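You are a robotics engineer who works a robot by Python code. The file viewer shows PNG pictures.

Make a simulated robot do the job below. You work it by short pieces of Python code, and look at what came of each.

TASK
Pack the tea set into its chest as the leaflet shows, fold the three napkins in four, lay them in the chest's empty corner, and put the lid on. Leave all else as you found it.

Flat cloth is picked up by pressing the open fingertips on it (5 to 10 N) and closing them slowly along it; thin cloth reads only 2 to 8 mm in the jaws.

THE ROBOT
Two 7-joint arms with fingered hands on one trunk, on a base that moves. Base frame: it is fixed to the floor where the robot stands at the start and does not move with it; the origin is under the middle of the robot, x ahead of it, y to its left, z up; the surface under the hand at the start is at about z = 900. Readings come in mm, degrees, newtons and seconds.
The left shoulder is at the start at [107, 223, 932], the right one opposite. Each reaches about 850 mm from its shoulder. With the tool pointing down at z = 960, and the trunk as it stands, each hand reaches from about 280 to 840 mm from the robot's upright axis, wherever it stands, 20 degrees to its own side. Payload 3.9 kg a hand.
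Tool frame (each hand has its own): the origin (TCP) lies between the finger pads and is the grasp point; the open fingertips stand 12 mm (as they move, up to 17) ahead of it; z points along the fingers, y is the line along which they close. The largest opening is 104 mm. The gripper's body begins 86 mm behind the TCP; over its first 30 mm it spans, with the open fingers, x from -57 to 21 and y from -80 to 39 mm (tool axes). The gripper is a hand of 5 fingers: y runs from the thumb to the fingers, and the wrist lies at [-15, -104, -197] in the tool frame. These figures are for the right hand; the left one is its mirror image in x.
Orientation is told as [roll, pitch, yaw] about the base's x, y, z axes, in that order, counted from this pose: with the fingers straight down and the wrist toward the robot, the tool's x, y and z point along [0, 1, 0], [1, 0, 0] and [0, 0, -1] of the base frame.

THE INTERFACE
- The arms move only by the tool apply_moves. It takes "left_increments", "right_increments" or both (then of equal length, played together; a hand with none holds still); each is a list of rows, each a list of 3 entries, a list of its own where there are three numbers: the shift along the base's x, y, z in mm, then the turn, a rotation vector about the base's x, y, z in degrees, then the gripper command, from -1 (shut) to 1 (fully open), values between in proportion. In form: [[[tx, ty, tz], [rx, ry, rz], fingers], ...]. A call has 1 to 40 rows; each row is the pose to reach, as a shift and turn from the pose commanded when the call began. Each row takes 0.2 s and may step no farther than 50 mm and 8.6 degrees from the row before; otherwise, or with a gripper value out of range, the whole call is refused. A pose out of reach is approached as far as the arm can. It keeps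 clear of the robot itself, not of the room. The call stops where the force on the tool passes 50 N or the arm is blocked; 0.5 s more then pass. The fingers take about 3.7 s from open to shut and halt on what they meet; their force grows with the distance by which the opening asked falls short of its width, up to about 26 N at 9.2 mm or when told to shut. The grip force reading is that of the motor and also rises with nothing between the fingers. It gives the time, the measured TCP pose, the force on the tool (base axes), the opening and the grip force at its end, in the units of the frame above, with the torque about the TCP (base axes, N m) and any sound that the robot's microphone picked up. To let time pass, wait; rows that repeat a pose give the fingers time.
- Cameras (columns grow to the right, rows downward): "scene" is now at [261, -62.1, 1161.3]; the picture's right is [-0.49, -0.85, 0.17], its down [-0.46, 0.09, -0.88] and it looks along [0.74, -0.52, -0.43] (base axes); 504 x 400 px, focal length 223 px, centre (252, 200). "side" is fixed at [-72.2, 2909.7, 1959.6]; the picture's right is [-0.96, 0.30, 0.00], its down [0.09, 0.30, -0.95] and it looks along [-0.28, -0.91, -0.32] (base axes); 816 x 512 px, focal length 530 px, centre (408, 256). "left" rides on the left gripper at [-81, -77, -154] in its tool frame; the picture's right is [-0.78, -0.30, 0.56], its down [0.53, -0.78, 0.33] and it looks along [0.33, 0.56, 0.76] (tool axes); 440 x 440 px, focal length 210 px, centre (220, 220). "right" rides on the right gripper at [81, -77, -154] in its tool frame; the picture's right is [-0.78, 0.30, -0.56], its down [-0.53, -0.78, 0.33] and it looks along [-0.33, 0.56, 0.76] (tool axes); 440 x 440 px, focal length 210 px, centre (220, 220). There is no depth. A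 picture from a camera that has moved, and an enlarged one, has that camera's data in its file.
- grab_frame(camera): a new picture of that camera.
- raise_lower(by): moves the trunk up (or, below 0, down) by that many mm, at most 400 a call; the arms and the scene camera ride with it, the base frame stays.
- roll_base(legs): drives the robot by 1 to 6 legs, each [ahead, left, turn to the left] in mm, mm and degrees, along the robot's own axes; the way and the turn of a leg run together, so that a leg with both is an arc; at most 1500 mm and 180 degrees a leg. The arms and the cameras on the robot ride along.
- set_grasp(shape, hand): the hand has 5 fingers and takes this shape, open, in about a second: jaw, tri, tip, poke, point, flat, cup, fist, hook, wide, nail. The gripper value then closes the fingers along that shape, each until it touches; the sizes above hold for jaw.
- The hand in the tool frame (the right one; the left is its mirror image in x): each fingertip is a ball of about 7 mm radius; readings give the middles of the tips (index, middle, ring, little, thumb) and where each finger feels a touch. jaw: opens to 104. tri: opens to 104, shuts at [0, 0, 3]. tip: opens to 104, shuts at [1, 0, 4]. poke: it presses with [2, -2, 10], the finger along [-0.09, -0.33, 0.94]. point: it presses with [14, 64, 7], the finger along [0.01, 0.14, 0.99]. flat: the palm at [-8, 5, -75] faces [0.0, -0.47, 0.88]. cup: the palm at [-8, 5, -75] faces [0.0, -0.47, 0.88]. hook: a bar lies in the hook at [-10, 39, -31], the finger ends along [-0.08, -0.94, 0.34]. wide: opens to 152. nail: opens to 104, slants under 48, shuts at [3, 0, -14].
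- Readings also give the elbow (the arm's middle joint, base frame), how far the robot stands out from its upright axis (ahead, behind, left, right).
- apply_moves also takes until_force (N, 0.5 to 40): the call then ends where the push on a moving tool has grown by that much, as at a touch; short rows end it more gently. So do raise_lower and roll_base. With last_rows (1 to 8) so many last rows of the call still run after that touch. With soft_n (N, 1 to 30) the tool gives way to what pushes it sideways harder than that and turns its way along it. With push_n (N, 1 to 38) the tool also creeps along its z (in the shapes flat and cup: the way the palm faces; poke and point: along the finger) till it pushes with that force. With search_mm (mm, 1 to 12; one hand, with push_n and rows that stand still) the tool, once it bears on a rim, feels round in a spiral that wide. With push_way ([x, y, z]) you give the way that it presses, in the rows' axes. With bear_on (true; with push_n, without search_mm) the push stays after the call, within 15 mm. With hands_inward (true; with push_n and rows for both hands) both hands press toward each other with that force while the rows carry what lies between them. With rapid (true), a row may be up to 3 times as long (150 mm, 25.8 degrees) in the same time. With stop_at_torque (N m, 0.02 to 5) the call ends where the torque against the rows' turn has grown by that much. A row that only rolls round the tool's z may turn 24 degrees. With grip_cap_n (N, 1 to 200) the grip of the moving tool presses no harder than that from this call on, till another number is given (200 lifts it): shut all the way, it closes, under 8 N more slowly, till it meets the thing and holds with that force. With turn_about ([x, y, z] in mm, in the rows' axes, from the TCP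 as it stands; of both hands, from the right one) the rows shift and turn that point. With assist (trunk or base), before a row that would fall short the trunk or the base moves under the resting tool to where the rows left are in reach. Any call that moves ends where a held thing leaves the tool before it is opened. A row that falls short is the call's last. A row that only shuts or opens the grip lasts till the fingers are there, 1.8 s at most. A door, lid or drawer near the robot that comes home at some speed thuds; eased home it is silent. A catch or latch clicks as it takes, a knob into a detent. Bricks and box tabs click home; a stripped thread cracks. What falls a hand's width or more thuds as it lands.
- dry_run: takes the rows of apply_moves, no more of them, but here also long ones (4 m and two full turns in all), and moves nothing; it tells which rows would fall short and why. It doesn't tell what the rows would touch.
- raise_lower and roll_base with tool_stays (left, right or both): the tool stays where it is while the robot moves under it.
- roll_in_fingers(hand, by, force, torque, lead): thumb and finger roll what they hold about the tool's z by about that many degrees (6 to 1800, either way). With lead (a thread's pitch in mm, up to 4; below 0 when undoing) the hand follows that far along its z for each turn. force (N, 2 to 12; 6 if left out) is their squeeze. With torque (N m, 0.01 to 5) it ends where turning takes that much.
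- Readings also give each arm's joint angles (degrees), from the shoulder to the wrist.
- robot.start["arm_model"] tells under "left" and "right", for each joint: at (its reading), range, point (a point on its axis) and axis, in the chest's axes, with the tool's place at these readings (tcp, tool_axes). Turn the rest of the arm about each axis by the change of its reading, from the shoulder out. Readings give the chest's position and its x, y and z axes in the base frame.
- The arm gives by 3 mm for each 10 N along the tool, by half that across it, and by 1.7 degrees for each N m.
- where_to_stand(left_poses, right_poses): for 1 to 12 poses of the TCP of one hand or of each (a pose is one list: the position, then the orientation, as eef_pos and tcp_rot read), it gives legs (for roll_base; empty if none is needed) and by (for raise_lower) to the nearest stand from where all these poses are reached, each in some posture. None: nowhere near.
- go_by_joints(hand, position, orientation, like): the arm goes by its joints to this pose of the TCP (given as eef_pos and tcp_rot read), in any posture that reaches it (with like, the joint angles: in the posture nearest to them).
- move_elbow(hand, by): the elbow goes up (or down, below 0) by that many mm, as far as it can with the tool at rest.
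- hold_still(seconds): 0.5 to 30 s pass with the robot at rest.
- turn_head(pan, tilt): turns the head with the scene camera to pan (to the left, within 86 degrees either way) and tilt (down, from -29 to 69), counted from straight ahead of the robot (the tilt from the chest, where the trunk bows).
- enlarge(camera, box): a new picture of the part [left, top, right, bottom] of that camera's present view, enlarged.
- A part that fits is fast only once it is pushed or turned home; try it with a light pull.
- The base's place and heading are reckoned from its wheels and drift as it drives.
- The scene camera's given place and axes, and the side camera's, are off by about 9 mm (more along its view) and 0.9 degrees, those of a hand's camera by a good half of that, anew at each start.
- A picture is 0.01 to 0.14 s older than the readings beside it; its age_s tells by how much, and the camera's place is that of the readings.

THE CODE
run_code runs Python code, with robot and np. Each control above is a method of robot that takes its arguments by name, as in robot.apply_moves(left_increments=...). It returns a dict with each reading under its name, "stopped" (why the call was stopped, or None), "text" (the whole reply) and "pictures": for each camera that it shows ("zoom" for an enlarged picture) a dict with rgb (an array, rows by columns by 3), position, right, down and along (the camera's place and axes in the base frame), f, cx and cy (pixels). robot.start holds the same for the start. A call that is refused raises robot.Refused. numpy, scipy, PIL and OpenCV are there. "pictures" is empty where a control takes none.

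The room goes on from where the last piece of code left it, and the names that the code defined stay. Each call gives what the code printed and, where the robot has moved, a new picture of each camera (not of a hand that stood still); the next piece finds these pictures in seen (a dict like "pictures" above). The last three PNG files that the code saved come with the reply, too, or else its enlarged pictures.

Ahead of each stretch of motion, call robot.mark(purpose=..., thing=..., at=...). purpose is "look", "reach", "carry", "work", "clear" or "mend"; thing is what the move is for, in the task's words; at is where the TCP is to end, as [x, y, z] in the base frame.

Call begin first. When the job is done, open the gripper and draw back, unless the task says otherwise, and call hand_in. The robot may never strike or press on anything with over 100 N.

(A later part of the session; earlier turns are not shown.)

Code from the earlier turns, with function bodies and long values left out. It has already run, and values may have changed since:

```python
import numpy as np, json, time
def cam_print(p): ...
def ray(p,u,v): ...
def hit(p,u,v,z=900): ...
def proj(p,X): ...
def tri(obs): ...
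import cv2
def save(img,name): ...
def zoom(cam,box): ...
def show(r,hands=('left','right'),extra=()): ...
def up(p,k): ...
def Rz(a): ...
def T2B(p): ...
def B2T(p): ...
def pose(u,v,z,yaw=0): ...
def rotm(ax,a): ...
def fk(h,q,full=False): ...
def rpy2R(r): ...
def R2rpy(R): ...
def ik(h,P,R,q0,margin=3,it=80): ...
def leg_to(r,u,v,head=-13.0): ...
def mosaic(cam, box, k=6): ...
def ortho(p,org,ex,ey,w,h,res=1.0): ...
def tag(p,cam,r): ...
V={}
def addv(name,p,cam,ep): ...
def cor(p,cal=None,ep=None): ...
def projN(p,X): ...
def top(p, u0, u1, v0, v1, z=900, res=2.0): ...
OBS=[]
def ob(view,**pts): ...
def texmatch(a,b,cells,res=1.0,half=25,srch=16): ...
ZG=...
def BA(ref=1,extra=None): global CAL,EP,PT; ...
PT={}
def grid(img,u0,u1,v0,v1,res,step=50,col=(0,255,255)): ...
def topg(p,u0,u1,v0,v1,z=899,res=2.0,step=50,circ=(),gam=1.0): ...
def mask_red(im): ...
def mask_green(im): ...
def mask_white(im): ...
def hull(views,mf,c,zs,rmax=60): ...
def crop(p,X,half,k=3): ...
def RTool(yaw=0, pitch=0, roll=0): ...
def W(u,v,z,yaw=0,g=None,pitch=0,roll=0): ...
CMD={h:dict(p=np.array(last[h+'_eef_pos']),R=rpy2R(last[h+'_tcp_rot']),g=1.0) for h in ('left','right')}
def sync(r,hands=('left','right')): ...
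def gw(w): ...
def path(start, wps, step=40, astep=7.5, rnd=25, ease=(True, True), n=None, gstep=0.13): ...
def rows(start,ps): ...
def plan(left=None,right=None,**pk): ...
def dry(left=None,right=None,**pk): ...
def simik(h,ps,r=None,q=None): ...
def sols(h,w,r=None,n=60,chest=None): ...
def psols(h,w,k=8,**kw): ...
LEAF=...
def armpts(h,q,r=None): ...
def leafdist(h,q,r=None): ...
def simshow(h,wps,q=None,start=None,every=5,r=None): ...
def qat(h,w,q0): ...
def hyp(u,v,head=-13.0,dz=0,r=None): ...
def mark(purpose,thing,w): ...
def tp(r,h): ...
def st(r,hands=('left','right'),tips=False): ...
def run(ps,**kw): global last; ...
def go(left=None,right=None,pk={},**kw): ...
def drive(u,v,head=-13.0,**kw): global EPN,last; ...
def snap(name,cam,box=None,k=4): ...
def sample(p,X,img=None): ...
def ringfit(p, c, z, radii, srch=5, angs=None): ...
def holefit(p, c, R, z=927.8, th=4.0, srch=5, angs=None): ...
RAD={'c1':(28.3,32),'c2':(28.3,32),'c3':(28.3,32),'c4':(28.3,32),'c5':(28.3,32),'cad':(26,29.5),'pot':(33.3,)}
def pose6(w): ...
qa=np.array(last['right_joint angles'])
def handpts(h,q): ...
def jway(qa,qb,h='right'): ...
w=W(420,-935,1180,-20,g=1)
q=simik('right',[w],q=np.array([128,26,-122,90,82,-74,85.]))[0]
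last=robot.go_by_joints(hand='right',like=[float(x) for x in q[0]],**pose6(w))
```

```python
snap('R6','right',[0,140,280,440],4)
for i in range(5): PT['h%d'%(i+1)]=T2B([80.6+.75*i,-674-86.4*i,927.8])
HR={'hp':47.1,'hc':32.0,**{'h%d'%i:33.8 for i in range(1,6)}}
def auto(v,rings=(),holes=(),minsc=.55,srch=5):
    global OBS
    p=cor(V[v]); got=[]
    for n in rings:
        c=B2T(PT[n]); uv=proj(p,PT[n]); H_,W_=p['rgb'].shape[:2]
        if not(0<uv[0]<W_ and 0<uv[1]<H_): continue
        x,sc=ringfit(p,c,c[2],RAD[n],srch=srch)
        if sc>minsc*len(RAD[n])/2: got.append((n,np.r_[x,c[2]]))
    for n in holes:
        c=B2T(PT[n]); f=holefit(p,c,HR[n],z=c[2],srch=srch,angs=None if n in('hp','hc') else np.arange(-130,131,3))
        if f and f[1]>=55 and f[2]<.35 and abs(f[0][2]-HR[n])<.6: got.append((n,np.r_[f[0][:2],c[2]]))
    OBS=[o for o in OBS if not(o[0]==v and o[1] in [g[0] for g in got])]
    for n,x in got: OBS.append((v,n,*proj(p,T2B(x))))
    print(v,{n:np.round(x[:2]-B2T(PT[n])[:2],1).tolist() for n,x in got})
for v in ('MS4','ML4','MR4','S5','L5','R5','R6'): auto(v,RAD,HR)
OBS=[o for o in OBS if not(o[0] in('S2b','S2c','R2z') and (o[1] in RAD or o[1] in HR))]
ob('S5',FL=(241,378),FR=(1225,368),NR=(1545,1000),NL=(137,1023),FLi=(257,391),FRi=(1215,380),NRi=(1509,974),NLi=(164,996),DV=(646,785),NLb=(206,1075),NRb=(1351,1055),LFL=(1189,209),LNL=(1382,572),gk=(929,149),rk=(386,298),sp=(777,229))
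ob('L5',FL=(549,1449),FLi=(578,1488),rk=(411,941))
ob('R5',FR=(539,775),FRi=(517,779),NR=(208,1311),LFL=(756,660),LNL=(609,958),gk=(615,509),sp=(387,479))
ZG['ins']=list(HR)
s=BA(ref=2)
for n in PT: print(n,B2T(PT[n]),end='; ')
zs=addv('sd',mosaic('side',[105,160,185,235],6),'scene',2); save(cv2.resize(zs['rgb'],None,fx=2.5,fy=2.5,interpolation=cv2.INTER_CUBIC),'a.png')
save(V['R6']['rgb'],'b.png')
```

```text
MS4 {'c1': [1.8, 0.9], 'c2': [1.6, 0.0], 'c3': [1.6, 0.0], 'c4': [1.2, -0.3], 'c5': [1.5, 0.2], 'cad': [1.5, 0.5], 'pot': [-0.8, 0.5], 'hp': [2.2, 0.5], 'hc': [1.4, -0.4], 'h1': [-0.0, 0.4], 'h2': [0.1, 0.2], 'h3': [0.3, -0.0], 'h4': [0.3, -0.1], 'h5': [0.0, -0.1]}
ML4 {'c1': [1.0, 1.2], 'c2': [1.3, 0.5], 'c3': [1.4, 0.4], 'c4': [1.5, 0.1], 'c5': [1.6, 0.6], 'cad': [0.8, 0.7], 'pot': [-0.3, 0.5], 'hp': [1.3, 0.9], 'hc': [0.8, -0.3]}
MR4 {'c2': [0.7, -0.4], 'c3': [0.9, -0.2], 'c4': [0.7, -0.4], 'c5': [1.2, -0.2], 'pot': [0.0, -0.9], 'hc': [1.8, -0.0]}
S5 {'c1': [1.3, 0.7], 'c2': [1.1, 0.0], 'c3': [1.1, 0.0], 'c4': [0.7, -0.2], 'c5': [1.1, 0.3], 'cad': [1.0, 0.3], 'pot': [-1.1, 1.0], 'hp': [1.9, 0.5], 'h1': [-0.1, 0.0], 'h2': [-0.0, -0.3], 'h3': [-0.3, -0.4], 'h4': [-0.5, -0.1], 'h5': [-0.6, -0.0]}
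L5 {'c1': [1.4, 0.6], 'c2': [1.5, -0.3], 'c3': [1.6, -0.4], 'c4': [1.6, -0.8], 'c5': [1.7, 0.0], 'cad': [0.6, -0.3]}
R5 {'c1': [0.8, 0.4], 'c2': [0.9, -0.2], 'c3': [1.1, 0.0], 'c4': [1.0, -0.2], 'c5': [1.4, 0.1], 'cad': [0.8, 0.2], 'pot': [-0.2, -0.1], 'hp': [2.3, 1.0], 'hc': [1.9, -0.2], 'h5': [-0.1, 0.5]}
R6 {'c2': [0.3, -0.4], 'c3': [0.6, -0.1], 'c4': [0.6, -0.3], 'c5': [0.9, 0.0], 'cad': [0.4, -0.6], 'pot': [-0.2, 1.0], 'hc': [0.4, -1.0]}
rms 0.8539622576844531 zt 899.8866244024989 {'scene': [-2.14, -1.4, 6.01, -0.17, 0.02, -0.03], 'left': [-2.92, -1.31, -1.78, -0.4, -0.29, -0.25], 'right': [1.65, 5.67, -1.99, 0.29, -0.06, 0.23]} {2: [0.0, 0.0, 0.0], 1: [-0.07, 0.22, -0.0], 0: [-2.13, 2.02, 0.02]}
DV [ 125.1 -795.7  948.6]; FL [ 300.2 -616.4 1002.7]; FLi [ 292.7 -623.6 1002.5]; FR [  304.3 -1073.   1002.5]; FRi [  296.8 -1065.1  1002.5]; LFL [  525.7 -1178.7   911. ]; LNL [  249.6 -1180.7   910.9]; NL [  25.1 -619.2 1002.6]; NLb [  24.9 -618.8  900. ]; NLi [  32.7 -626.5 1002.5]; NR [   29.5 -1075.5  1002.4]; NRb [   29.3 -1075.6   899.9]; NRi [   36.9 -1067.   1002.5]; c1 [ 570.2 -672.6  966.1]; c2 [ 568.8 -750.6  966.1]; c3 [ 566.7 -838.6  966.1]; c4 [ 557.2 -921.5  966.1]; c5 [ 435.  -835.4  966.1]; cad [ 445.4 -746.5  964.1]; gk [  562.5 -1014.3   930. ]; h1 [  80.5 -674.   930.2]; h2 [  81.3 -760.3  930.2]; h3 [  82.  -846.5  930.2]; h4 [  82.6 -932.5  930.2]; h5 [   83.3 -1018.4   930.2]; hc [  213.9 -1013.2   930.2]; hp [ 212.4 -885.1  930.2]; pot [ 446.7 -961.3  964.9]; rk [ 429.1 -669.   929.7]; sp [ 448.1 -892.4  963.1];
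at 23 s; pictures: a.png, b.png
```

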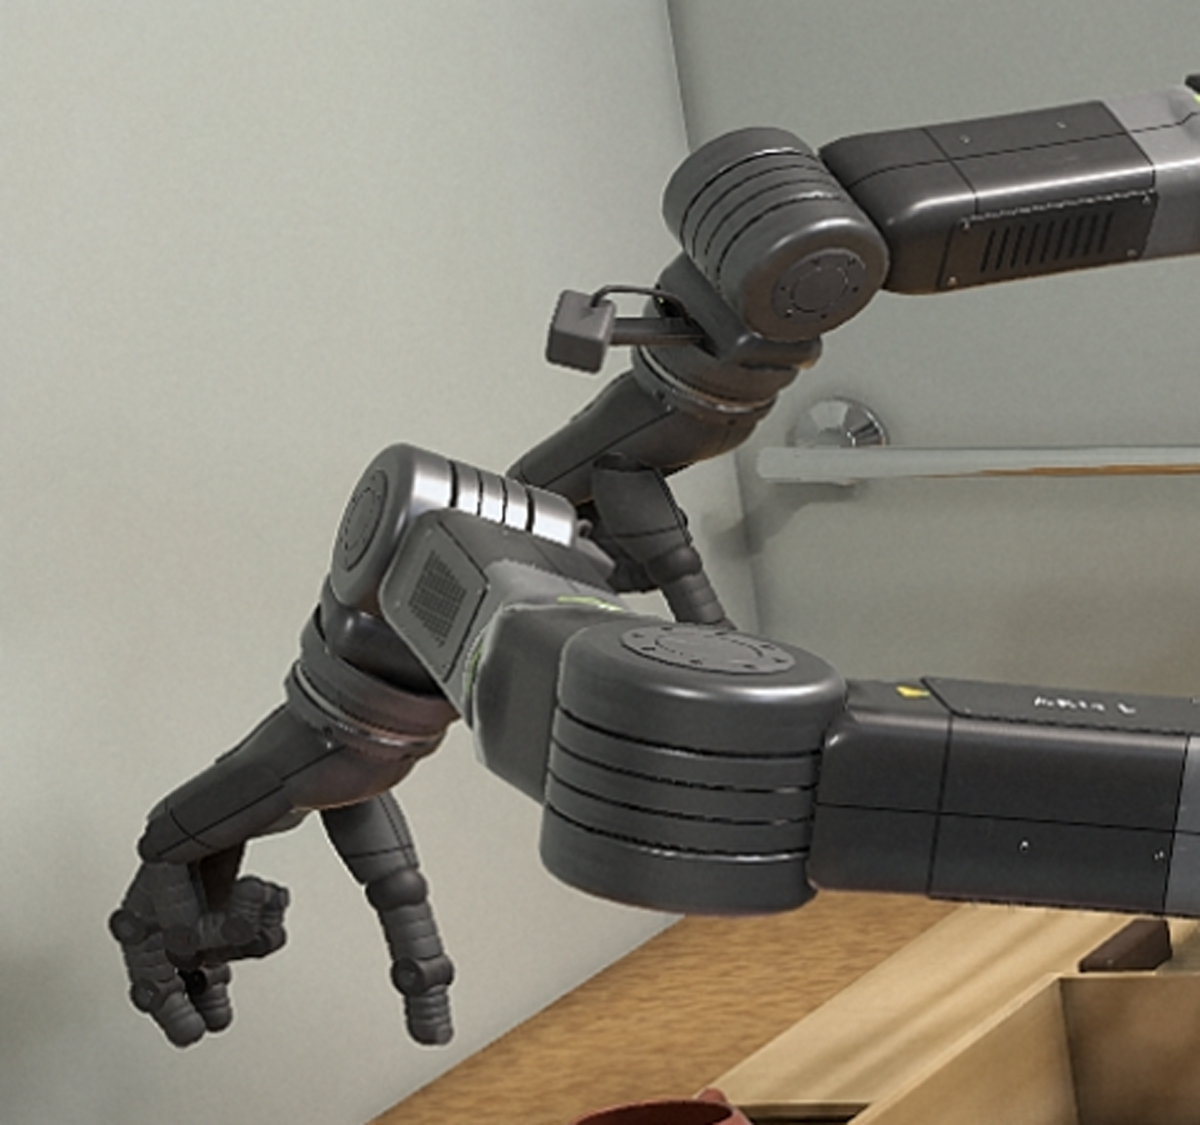

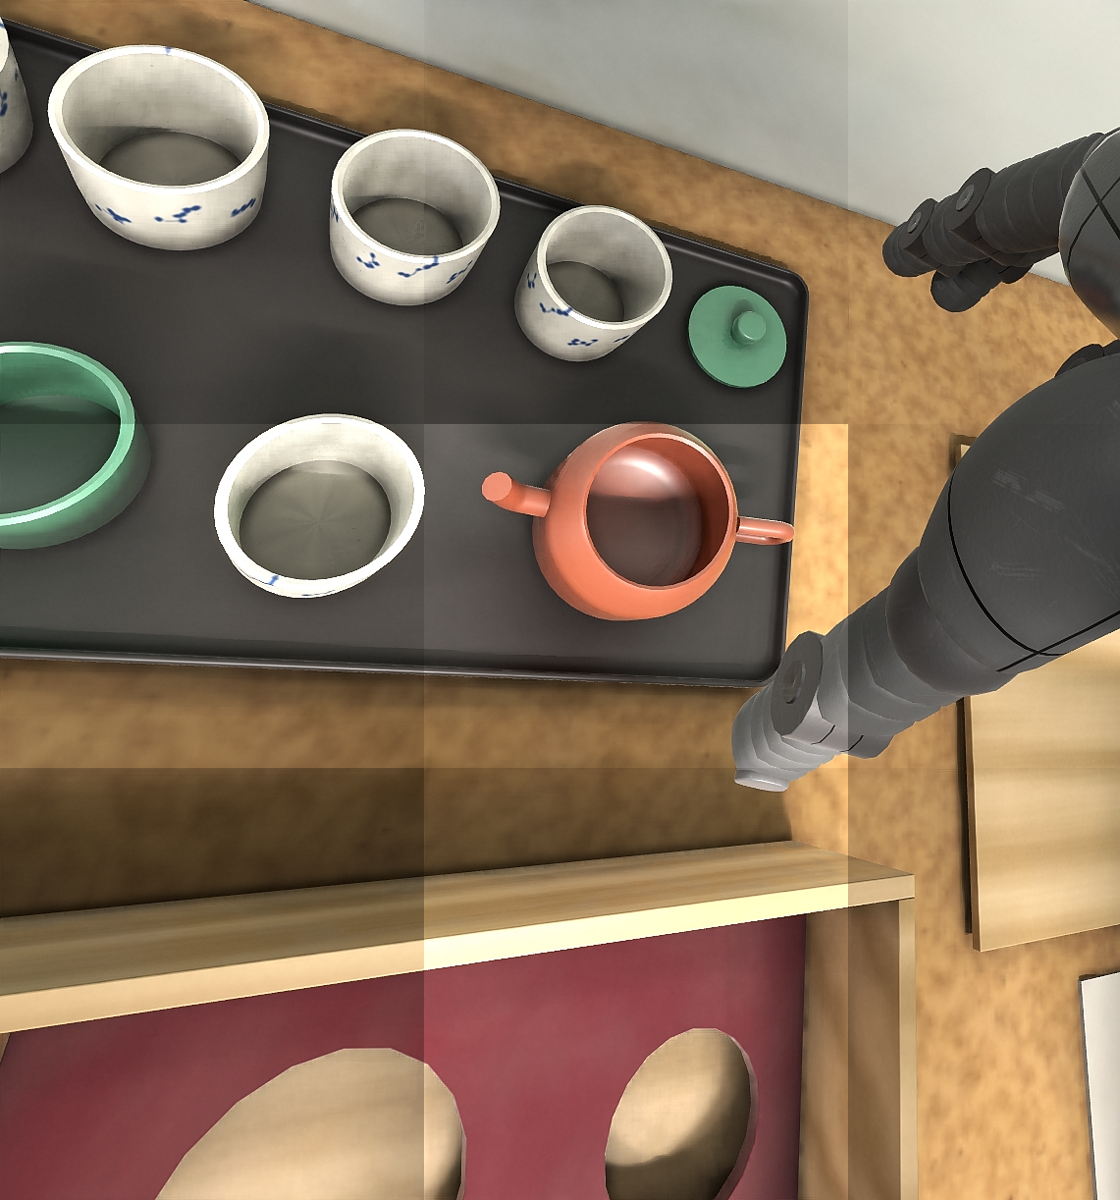

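```python
def Ws(*a,step=None,**k):
    w=W(*a,**k)
    if step: w['step']=step
    return w
def grip(h,g,n=1,**kw):
    w=dict(CMD[h],g=g); return run({h:[w]*n},**kw)
pu,pv=446.7,-961.5
wps=[Ws(pu,pv,1000,-30),Ws(pu,pv,941,-30,step=20)]
mark('reach','teapot',wps[-1]); go(right=wps); st(last,['right'],True)
z=zoom('right',[130,150,330,400]); save(cv2.resize(z['rgb'],None,fx=2,fy=2),'a.png')
```

```text
t 25.6 stopped None
  right T [ 446.4 -961.2  941.2] [ -0.1   0.1 -29.8] F [0. 0. 0.] Tq [0.0, -0.02, 0.0] w 102.1 g 0.1 elb [  160. -1127.  1261.] J [ 105.   33. -122.   91.   62.  -66.   99.]
    tips [[8.7, 57.9, 3.4], [-9.7, 59.0, 4.5], [-24.4, -6.5, -55.8], [-37.8, -7.8, -61.7], [-0.4, -60.0, 2.1]]
   right joints allow a turn about the tool's z of : [100.0, -50.0]
at 26 s; pictures: scene, right, side, a.png
```

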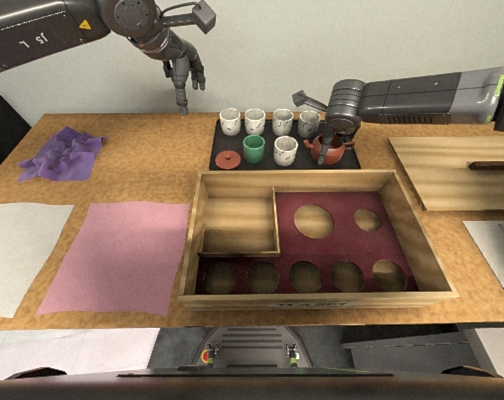

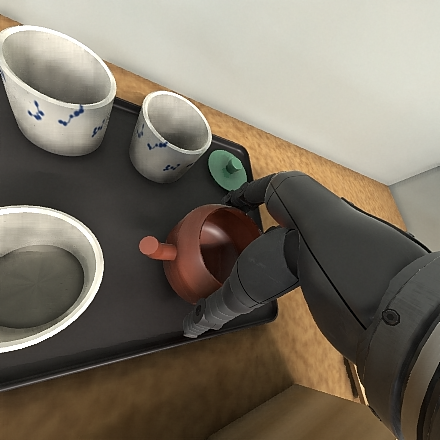

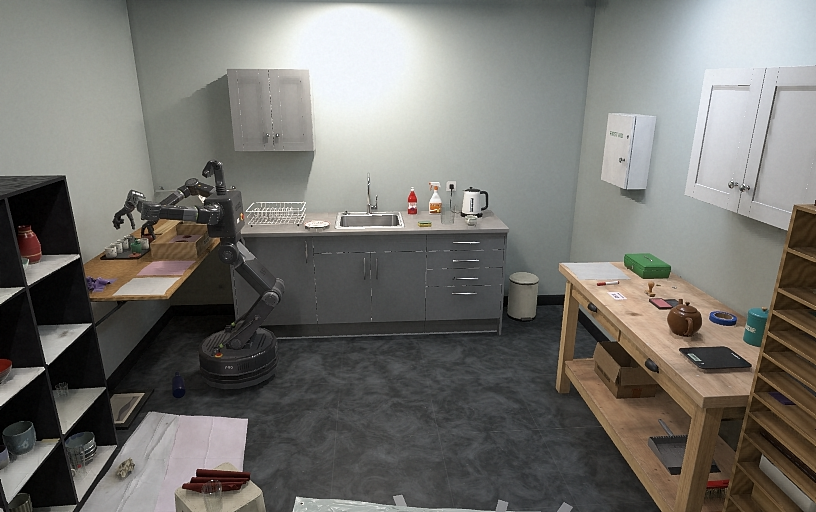

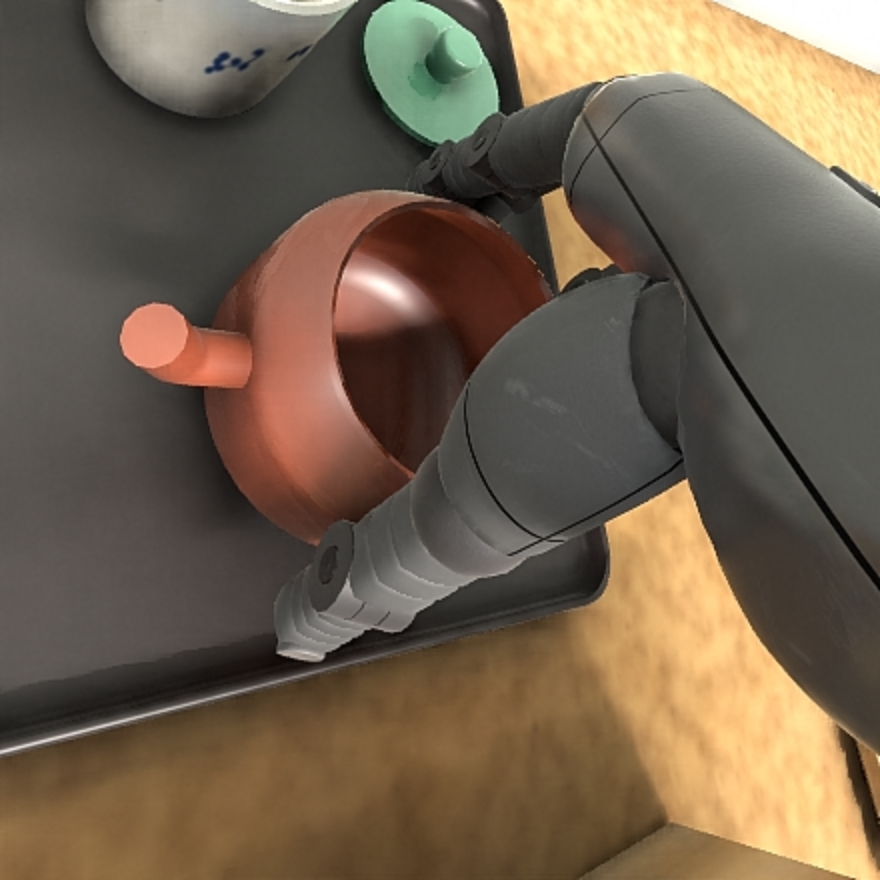

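```python
snap('R7','right',[100,130,300,330],4)
mark('reach','teapot',CMD['right'])
grip('right',gw(72),grip_cap_n=15); st(last,['right'],True)
snap('R8','right',[100,130,300,330],4)
save(np.hstack([V['R7']['rgb'],V['R8']['rgb']]),'a.png')
for v in ('R7','R8'): print(ringfit(cor(V[v]),(pu,pv),964.9,(33.3,),angs=np.arange(-30,150,3)))
```

```text
t 27.0 stopped None
  right T [ 446.5 -961.3  940.9] [ -0.1   0.1 -29.8] F [-0.2  0.3 -0.1] Tq [-0.04, -0.03, 0.0] w 79.2 g 15.7 elb [  160. -1127.  1261.] J [ 105.   33. -122.   91.   62.  -66.   99.]
    tips [[8.9, 46.6, 3.7], [-9.5, 48.1, 4.1], [-25.4, -6.9, -60.4], [-36.0, -7.7, -66.0], [0.2, -49.3, 3.1]]
   left_mean force : [-0.01, 0.2, -0.12]
   right_mean force : [-0.14, 0.12, -0.04]
   right_touch : [[7.7, 43.1, 2.7], [-8.1, 43.9, 4.4], None, None, [1.3, -43.6, 0.2]]
   right joints allow a turn about the tool's z of : [100.0, -50.0]
(array([ 448. , -961.2]), 0.42431763419169305)
(array([ 447.9, -961. ]), 0.4167807810772993)
at 27 s; pictures: scene, right, side, a.png
```

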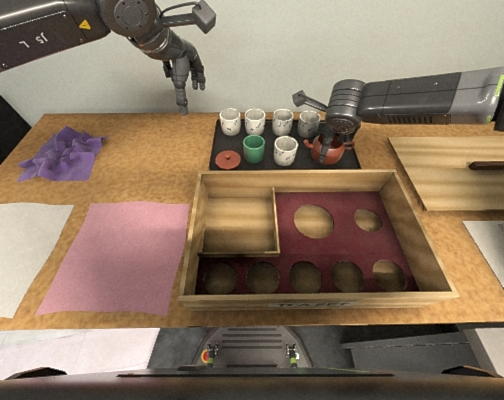

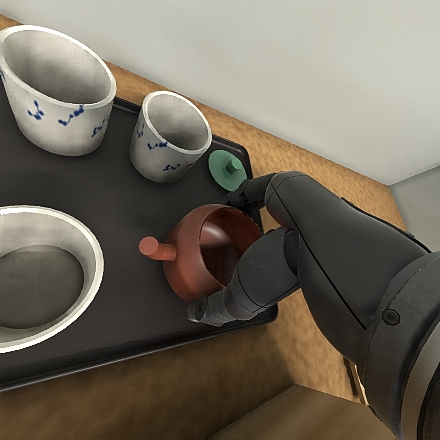

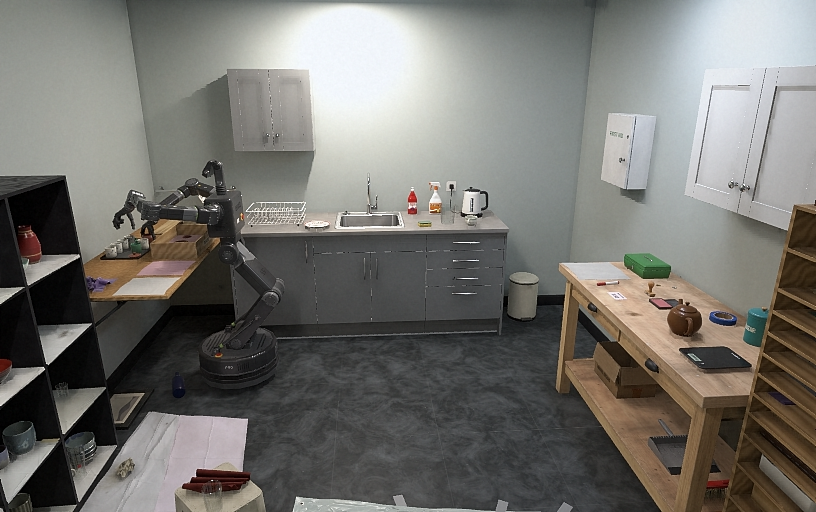

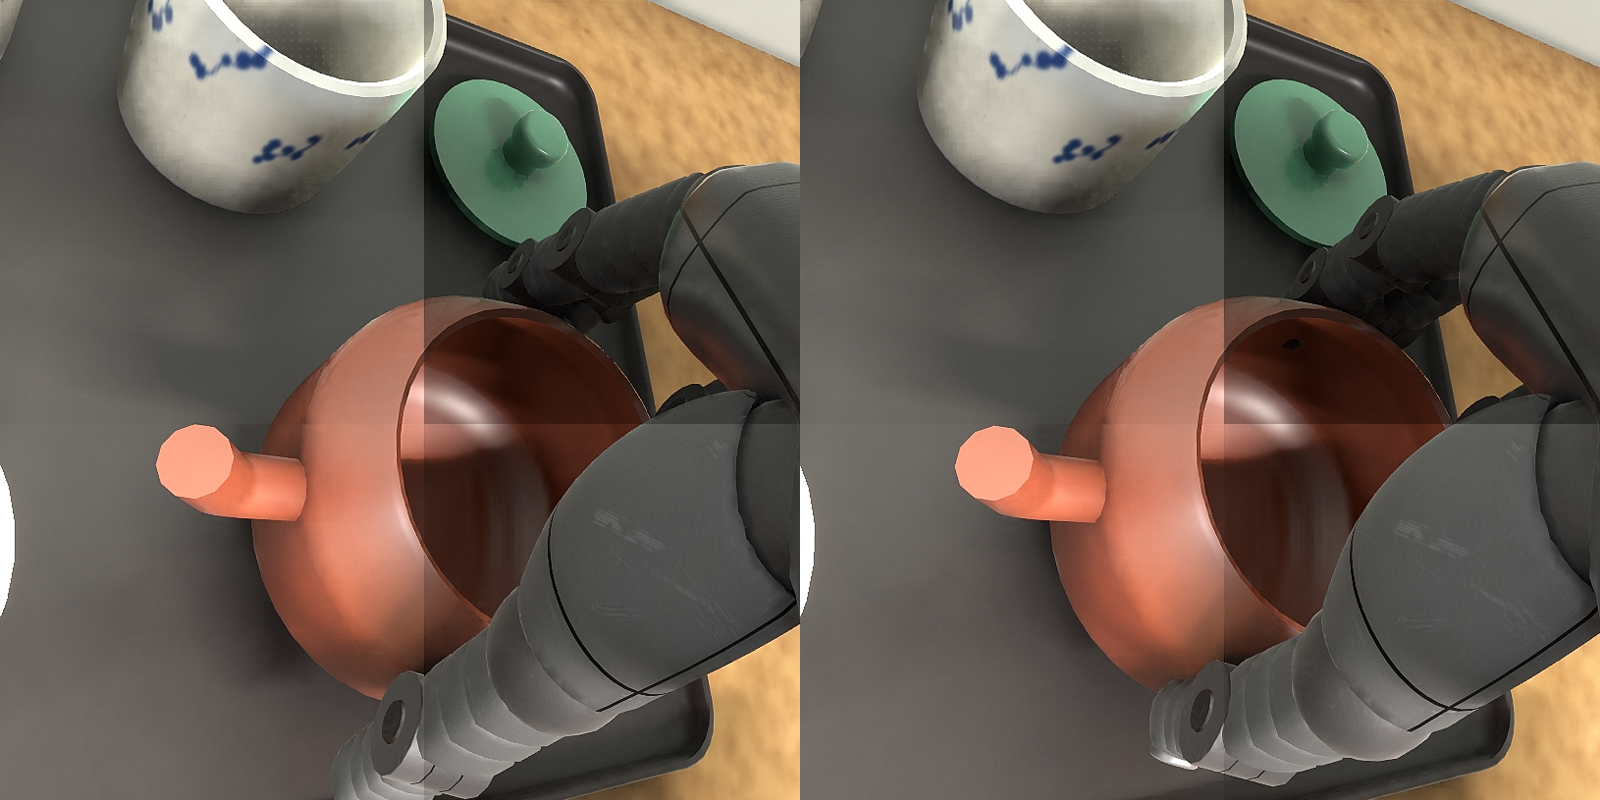

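```python
hp=B2T(PT['hp'])
wps=[Ws(pu,pv,1030,-30,step=30),W(420,-955,1075,0),W(320,-920,1080,75),W(225,-889,1065,140),W(hp[0],hp[1],1030,151.7),Ws(hp[0],hp[1],980,151.7,step=25)]
simshow('right',wps,every=0); d=dry(right=wps)
if 'every row is in reach' in d['text']:
    mark('carry','teapot',wps[-1]); go(right=wps); st(last,['right'],True)
    snap('R9','right',[100,130,340,400],4); snap('S9','scene',[250,150,400,290],6)
    save(V['R9']['rgb'],'a.png'); save(V['S9']['rgb'],'b.png')
```

```text
right maxerr 0.2 min margin 25 leaf 112
31 rows: every row is in reach
right fingertips at the last pose, as now bent (base frame): [[347.0, -786.0, 978.0], [359.0, -772.0, 976.0], [411.0, -796.0, 1040.0], [419.0, -788.0, 1046.0], [426.0, -842.0, 977.0]]
t 33.7 stopped None
  right T [ 212.1 -885.2  980.5] [  0.3   0.  151.5] F [ 0.1  0.  -1.8] Tq [-0.01, 0.0, 0.01] w 81.1 g 15.1 elb [  137. -1168.  1210.] J [ 94.  42. -97. 102. 128. -87. -96.]
    tips [[8.8, 46.3, 4.3], [-9.5, 48.1, 4.1], [-25.1, -4.6, -66.0], [-36.8, -6.0, -71.2], [0.2, -49.3, 3.1]]
   right_touch : [[7.6, 42.8, 3.6], [-7.0, 42.8, 3.6], None, None, [1.2, -43.0, -2.1]]
   right joints allow a turn about the tool's z of : [220.0, -110.0]
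at 34 s; pictures: scene, right, side, a.png, b.png
```

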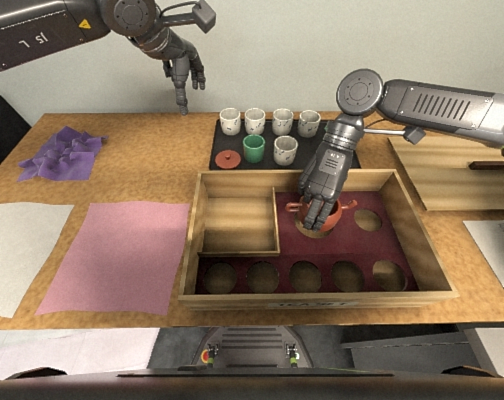

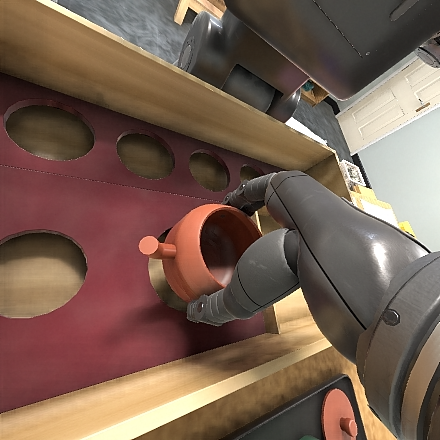

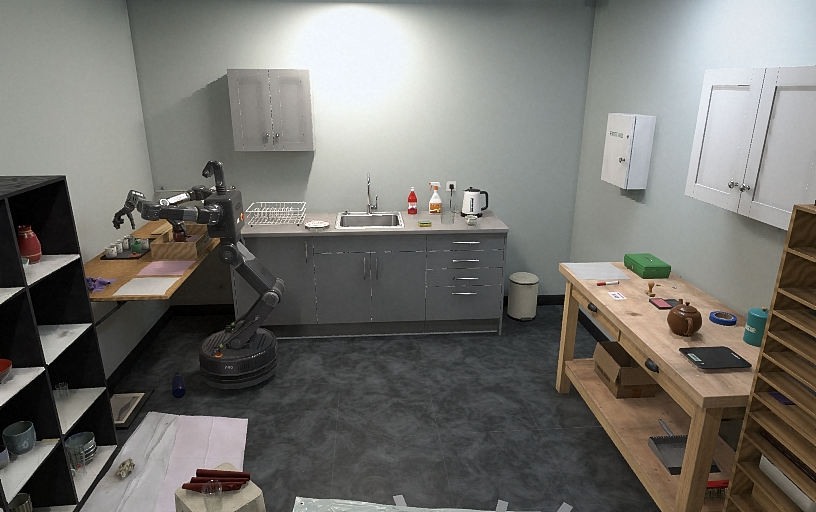

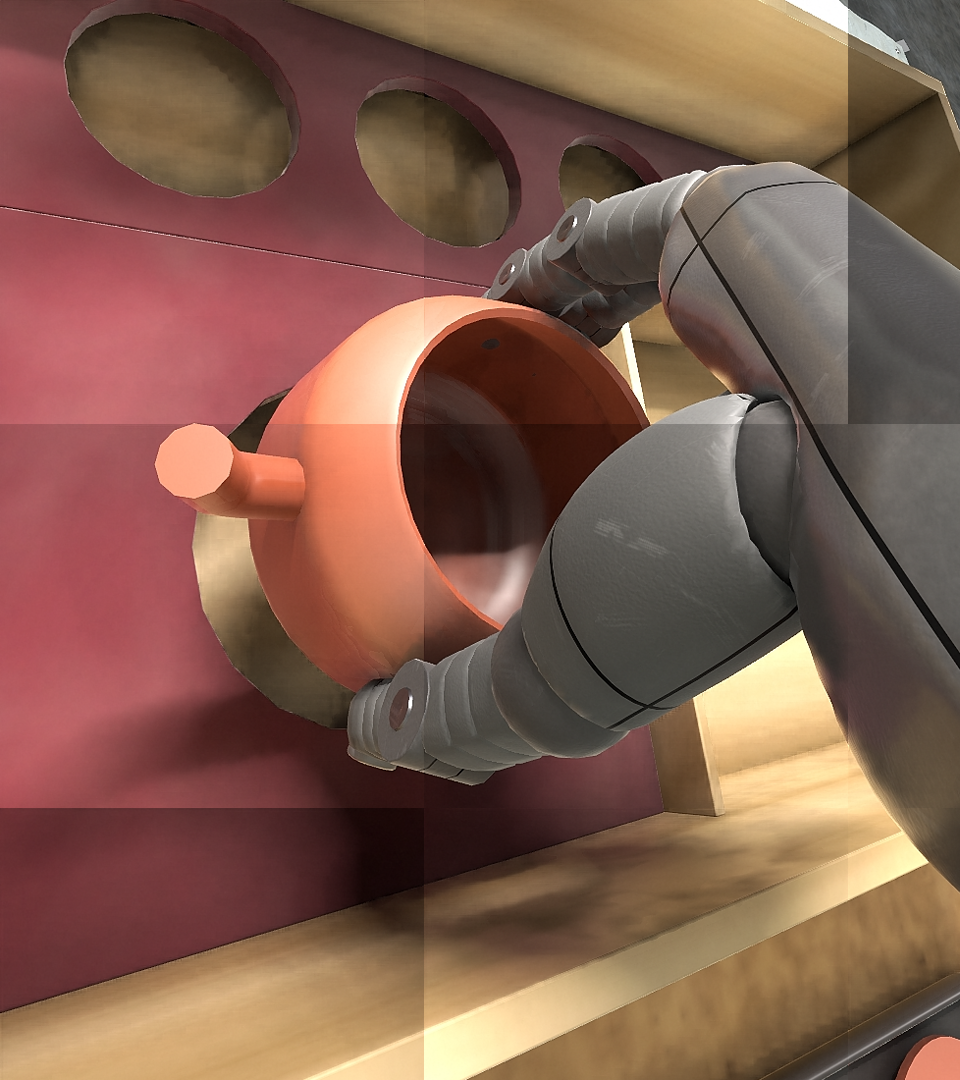

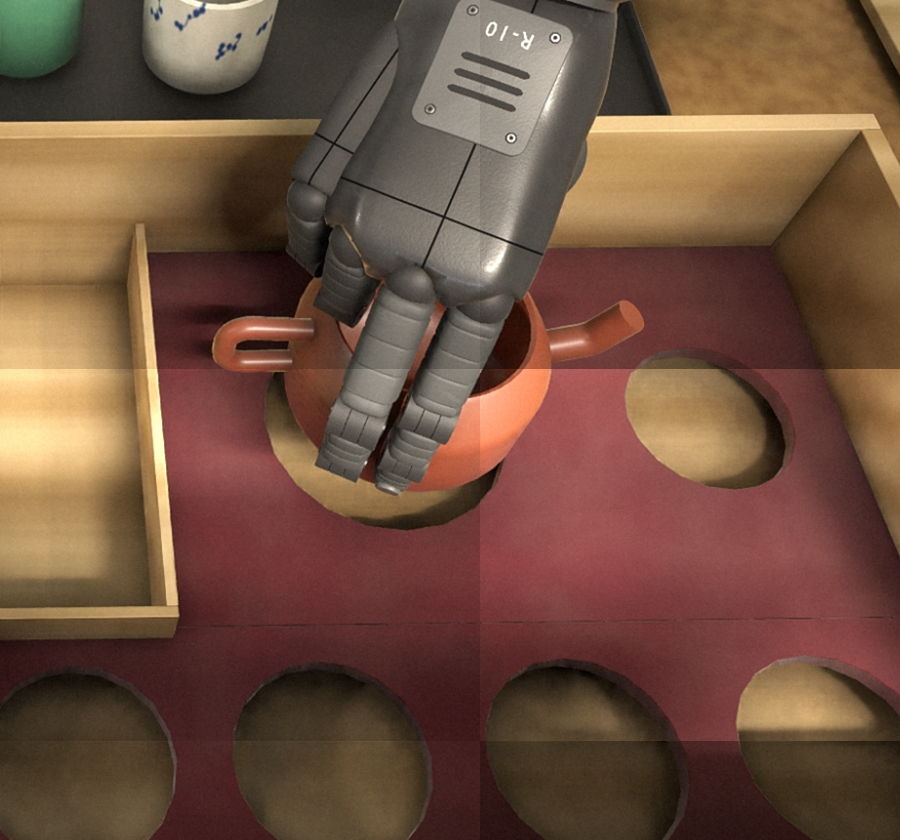

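```python
snap('R9b','right',[0,80,260,340],4)
p=cor(V['R9b'])
for n in ('h3','h4','hc','hp'):
    c=B2T(PT[n]); f=holefit(p,c,HR[n],z=c[2],th=5); print(n,c[:2],f)
print('pot rim',ringfit(p,(212,-885),964.9+39.6,(33.3,),angs=np.arange(150,330,3)))
p=cor(V['S9']); print('scene: pot rim',ringfit(p,(212,-885),964.9+39.6,(33.3,),angs=np.arange(200,330,3)), 'h3',holefit(p,B2T(PT['hc']),32,z=930.2))
save(np.hstack([topg(V['R9b'],30,290,-1060,-800,930.2,3,circ=[(*B2T(PT[n])[:2],HR[n]) for n in HR],gam=.7),topg(V['S9'],30,290,-1060,-800,981.5,3,circ=[(212.3,-885.2,44.5)])]),'a.png')
```

```text
h3 [  82.  -846.5] None
h4 [  82.6 -932.5] (array([  85. , -933. ,   33.7]), 46, 0.21686177067527979)
hc [  213.9 -1013.2] (array([  215. , -1014.2,    32.3]), 61, 0.098263898890945)
hp [ 212.4 -885.1] None
pot rim (array([ 212.9, -884. ]), 0.5322811274722351)
scene: pot rim (array([ 211.3, -884.2]), 0.4263551278079321) h3 (array([  212.6, -1012. ,    31.5]), 88, 0.5682953126630075)
at 34 s; pictures: a.png
```

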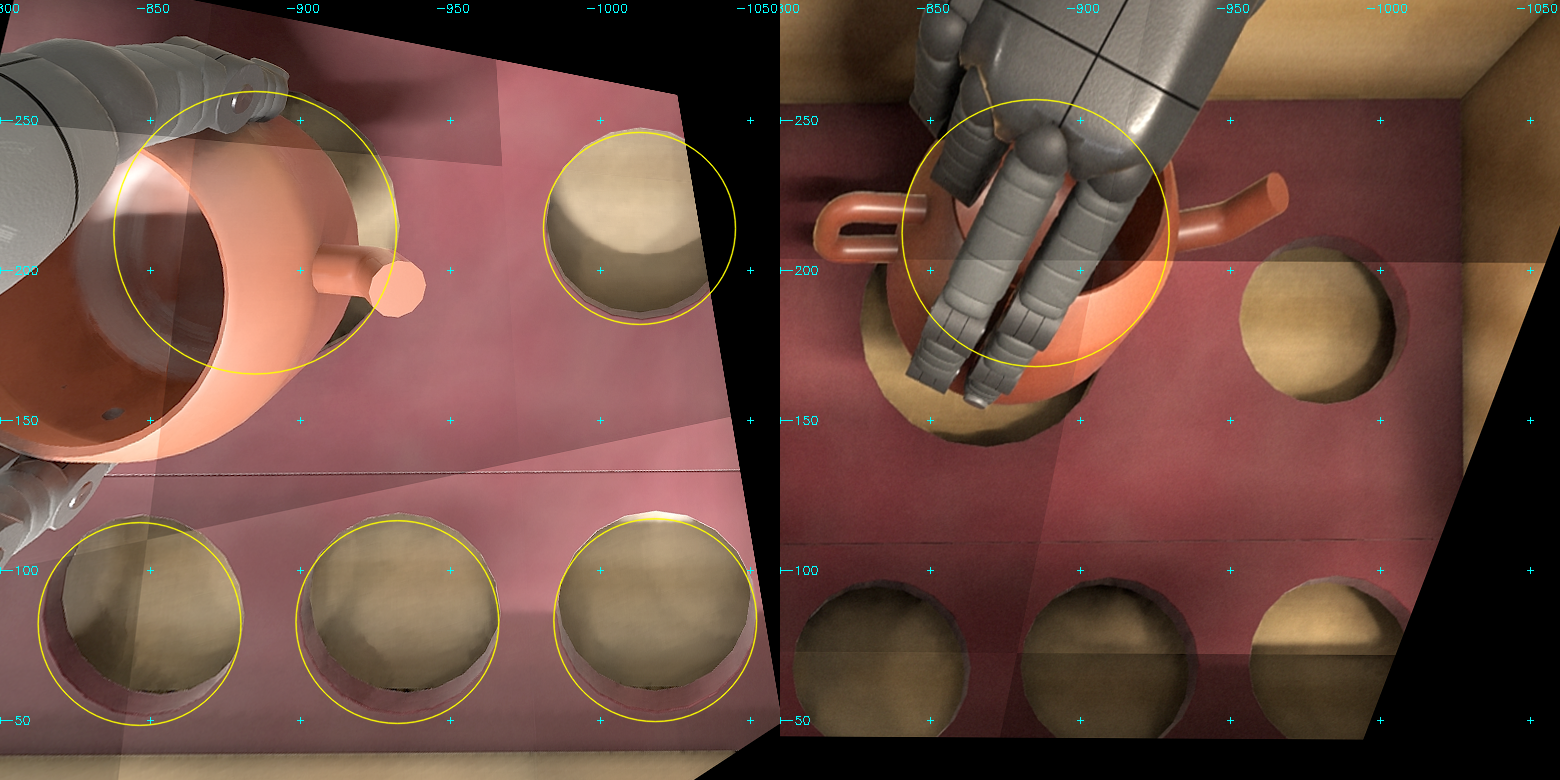

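```python
def lower(h,z,F=4,step=5,du=0,dv=0,**kw):
    w=dict(CMD[h]); t=B2T(w['p']); w['p']=T2B([t[0]+du,t[1]+dv,z])
    r=run(plan(**{h:[w]},step=step,rnd=0),until_force=F,**kw); st(r,[h]); return r
mark('carry','teapot',T2B([212.6,-885.5,945]))
lower('right',940,F=4,du=.3,dv=-.4)
z=zoom('right',[110,150,330,380]); save(cv2.resize(z['rgb'],None,fx=2,fy=2),'a.png')
```

```text
!! ended off the aim stopped in row 8 (right hand): the force on the tool changed by as much as was asked; the commanded pose now lies on the row's line, as far along as the tool got {'right': array([-0.3,  0.1,  3.2])}
t 36.1 stopped stopped in row 8 (right hand): the force on the tool changed by as much as was asked; the commanded pose now lies on the row's line, as far along as the tool got
  right T [ 212.4 -885.3  943.2] [  0.3  -0.1 151.5] F [-0.  -0.3 -1.3] Tq [0.01, -0.03, -0.02] w 81.2 g 14.9 elb [  139. -1167.  1191.] J [ 89.  42. -98. 100. 124. -84. -97.]
   right_touch : [[7.2, 42.0, 3.1], [-6.0, 42.9, 3.8], None, None, [0.8, -44.2, -1.6]]
   right joints allow a turn about the tool's z of : [220.0, -110.0]
   stopped in row 8 (right hand) : the force on the tool changed by as much as was asked; the commanded pose now lies on the row's line, as far along as the tool got
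at 36 s; pictures: scene, right, side, a.png
```

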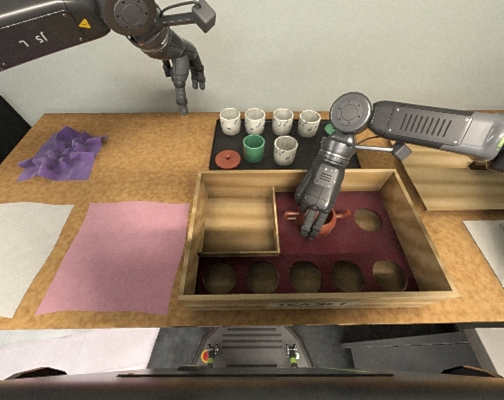

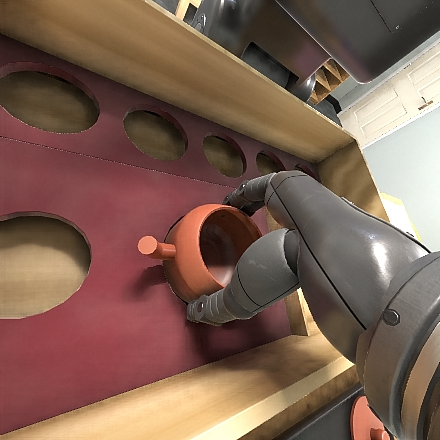

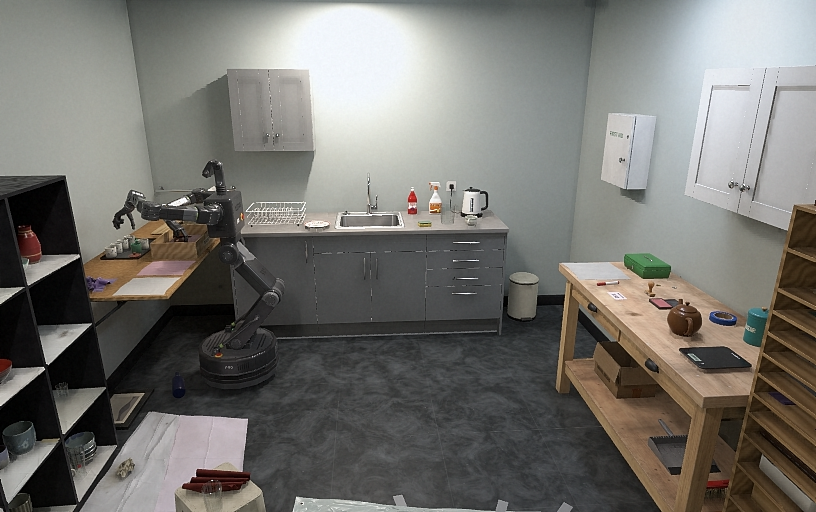

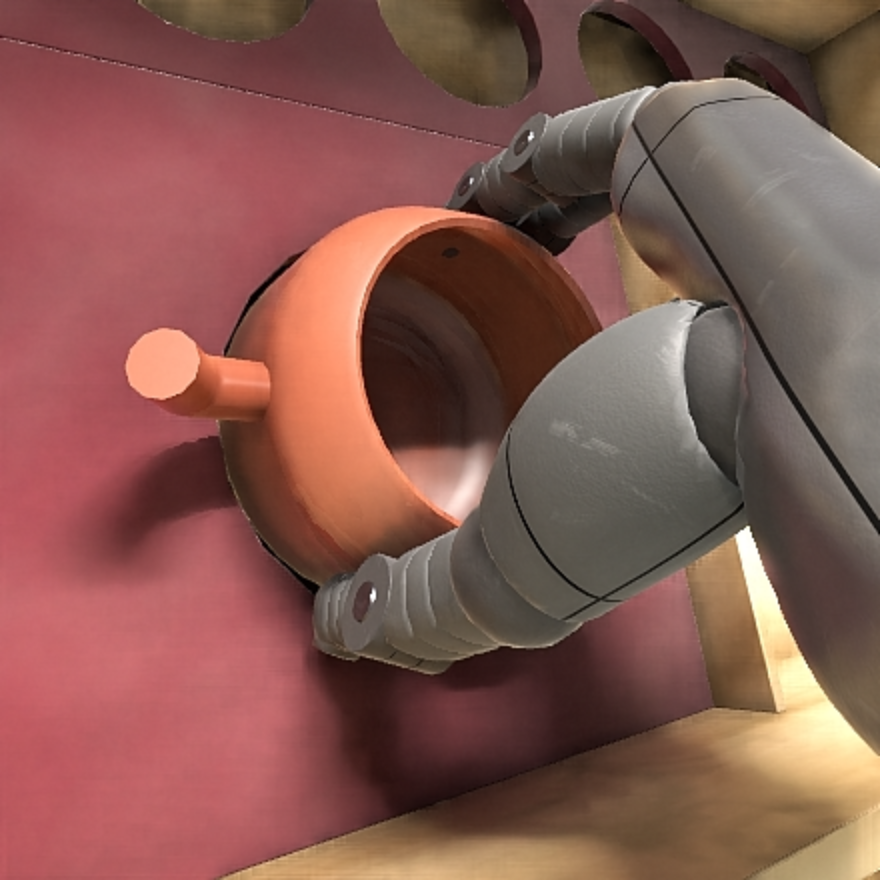

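```python
def multiring(views,c,zs,rs,srch=4):
    best=[]
    for z in zs:
        for r_ in rs:
            f=[ringfit(cor(V[v]),c,z,(r_,),srch=srch) for v in views]; X=np.array([x for x,s in f])
            best.append((np.sqrt(((X-X.mean(0))**2).sum(1).mean()),-np.mean([s for x,s in f]),z,r_,X.mean(0)))
    return best
for nm,views,c,rs in (('red',['L5','S5','MS4'],(429,-669),(35,36,37)),('green',['R6','R5','ML4','R7'],(562.5,-1014.3),(29.5,30.5,31.5))):
    for b in multiring(views,c,(908,910,912,914),rs,3): print(nm,'spread %.2f score %.2f z %d r %.1f'%(b[0],-b[1],b[2],b[3]),b[4])
save(np.hstack([topg(V['L5'],385,475,-715,-625,929.7,6,step=10),topg(V['R7'],517,607,-1060,-970,930,6,step=10),topg(V['S5'],385,475,-715,-625,912,6,step=10)]),'a.png')
import functools
for v in ('MS4','ML4','MR4','S5','R5','R6','R9b'):
    p=cor(V[v]); print(v,[(n,np.round(f[0],1).tolist(),round(f[2],2)) for n in HR for f in [holefit(p,B2T(PT[n]),HR[n]+.3,z=928,th=8,srch=7,angs=None if n in('hp','hc') else np.arange(-130,131,3))] if f and f[1]>45])
```

```text
red spread 0.51 score 0.24 z 908 r 35.0 [ 427.4 -669.9]
red spread 0.59 score 0.27 z 908 r 36.0 [ 428.5 -669.7]
red spread 1.47 score 0.35 z 908 r 37.0 [ 430.6 -669.2]
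red spread 0.46 score 0.25 z 910 r 35.0 [ 426.  -670.1]
red spread 1.50 score 0.27 z 910 r 36.0 [ 428.2 -669.6]
red spread 1.12 score 0.45 z 910 r 37.0 [ 430.7 -669.1]
red spread 1.95 score 0.23 z 912 r 35.0 [ 427.5 -668.4]
red spread 0.72 score 0.28 z 912 r 36.0 [ 427.9 -669.8]
red spread 0.38 score 0.51 z 912 r 37.0 [ 429.2 -669.5]
red spread 0.95 score 0.24 z 914 r 35.0 [ 426.3 -668.3]
red spread 0.61 score 0.30 z 914 r 36.0 [ 426.5 -670. ]
red spread 0.49 score 0.55 z 914 r 37.0 [ 427.7 -669.9]
green spread 2.00 score 0.28 z 908 r 29.5 [  564.2 -1014.6]
green spread 1.23 score 0.33 z 908 r 30.5 [  565.5 -1015.6]
green spread 1.03 score 0.48 z 908 r 31.5 [  565.2 -1015.3]
green spread 1.62 score 0.28 z 910 r 29.5 [  565.2 -1014. ]
green spread 0.38 score 0.37 z 910 r 30.5 [  565.5 -1015. ]
green spread 1.10 score 0.61 z 910 r 31.5 [  564.9 -1015.2]
green spread 1.46 score 0.30 z 912 r 29.5 [  564.7 -1014.1]
green spread 0.43 score 0.40 z 912 r 30.5 [  564.3 -1014.5]
green spread 0.34 score 0.58 z 912 r 31.5 [  563.5 -1014.6]
green spread 1.92 score 0.31 z 914 r 29.5 [  563.5 -1013.5]
green spread 0.88 score 0.44 z 914 r 30.5 [  562.8 -1013.9]
green spread 0.52 score 0.53 z 914 r 31.5 [  562.1 -1013.9]
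MS4 [('hp', [214.0, -885.4, 47.5], 0.4), ('hc', [214.8, -1013.7, 32.3], 0.34), ('h1', [81.8, -672.2, 35.0], 0.25), ('h2', [82.8, -759.2, 34.4], 0.27), ('h3', [84.0, -846.4, 34.1], 0.15), ('h4', [84.7, -933.5, 34.3], 0.17), ('h5', [84.9, -1020.3, 34.8], 0.26)]
ML4 [('hp', [211.7, -884.4, 47.5], 0.14), ('hc', [213.2, -1013.6, 32.2], 0.16)]
MR4 [('hc', [215.2, -1011.5, 32.5], 0.22)]
S5 [('hp', [213.4, -885.7, 47.2], 0.31), ('hc', [214.5, -1013.4, 31.9], 0.34), ('h1', [82.0, -673.3, 34.2], 0.28), ('h2', [82.9, -760.6, 34.2], 0.15), ('h3', [83.2, -847.7, 34.4], 0.26), ('h4', [83.5, -934.1, 34.7], 0.27), ('h5', [83.6, -1020.7, 35.1], 0.38)]
R5 [('hp', [213.4, -883.4, 47.9], 0.2), ('hc', [215.2, -1012.8, 32.3], 0.15), ('h5', [83.1, -1018.0, 33.8], 0.13)]
R6 [('hc', [212.9, -1014.3, 32.3], 0.29)]
R9b [('hc', [214.2, -1014.7, 33.0], 0.12), ('h4', [83.3, -932.5, 34.0], 0.21), ('h5', [84.2, -1019.2, 33.9], 0.19)]
at 36 s; pictures: a.png
```

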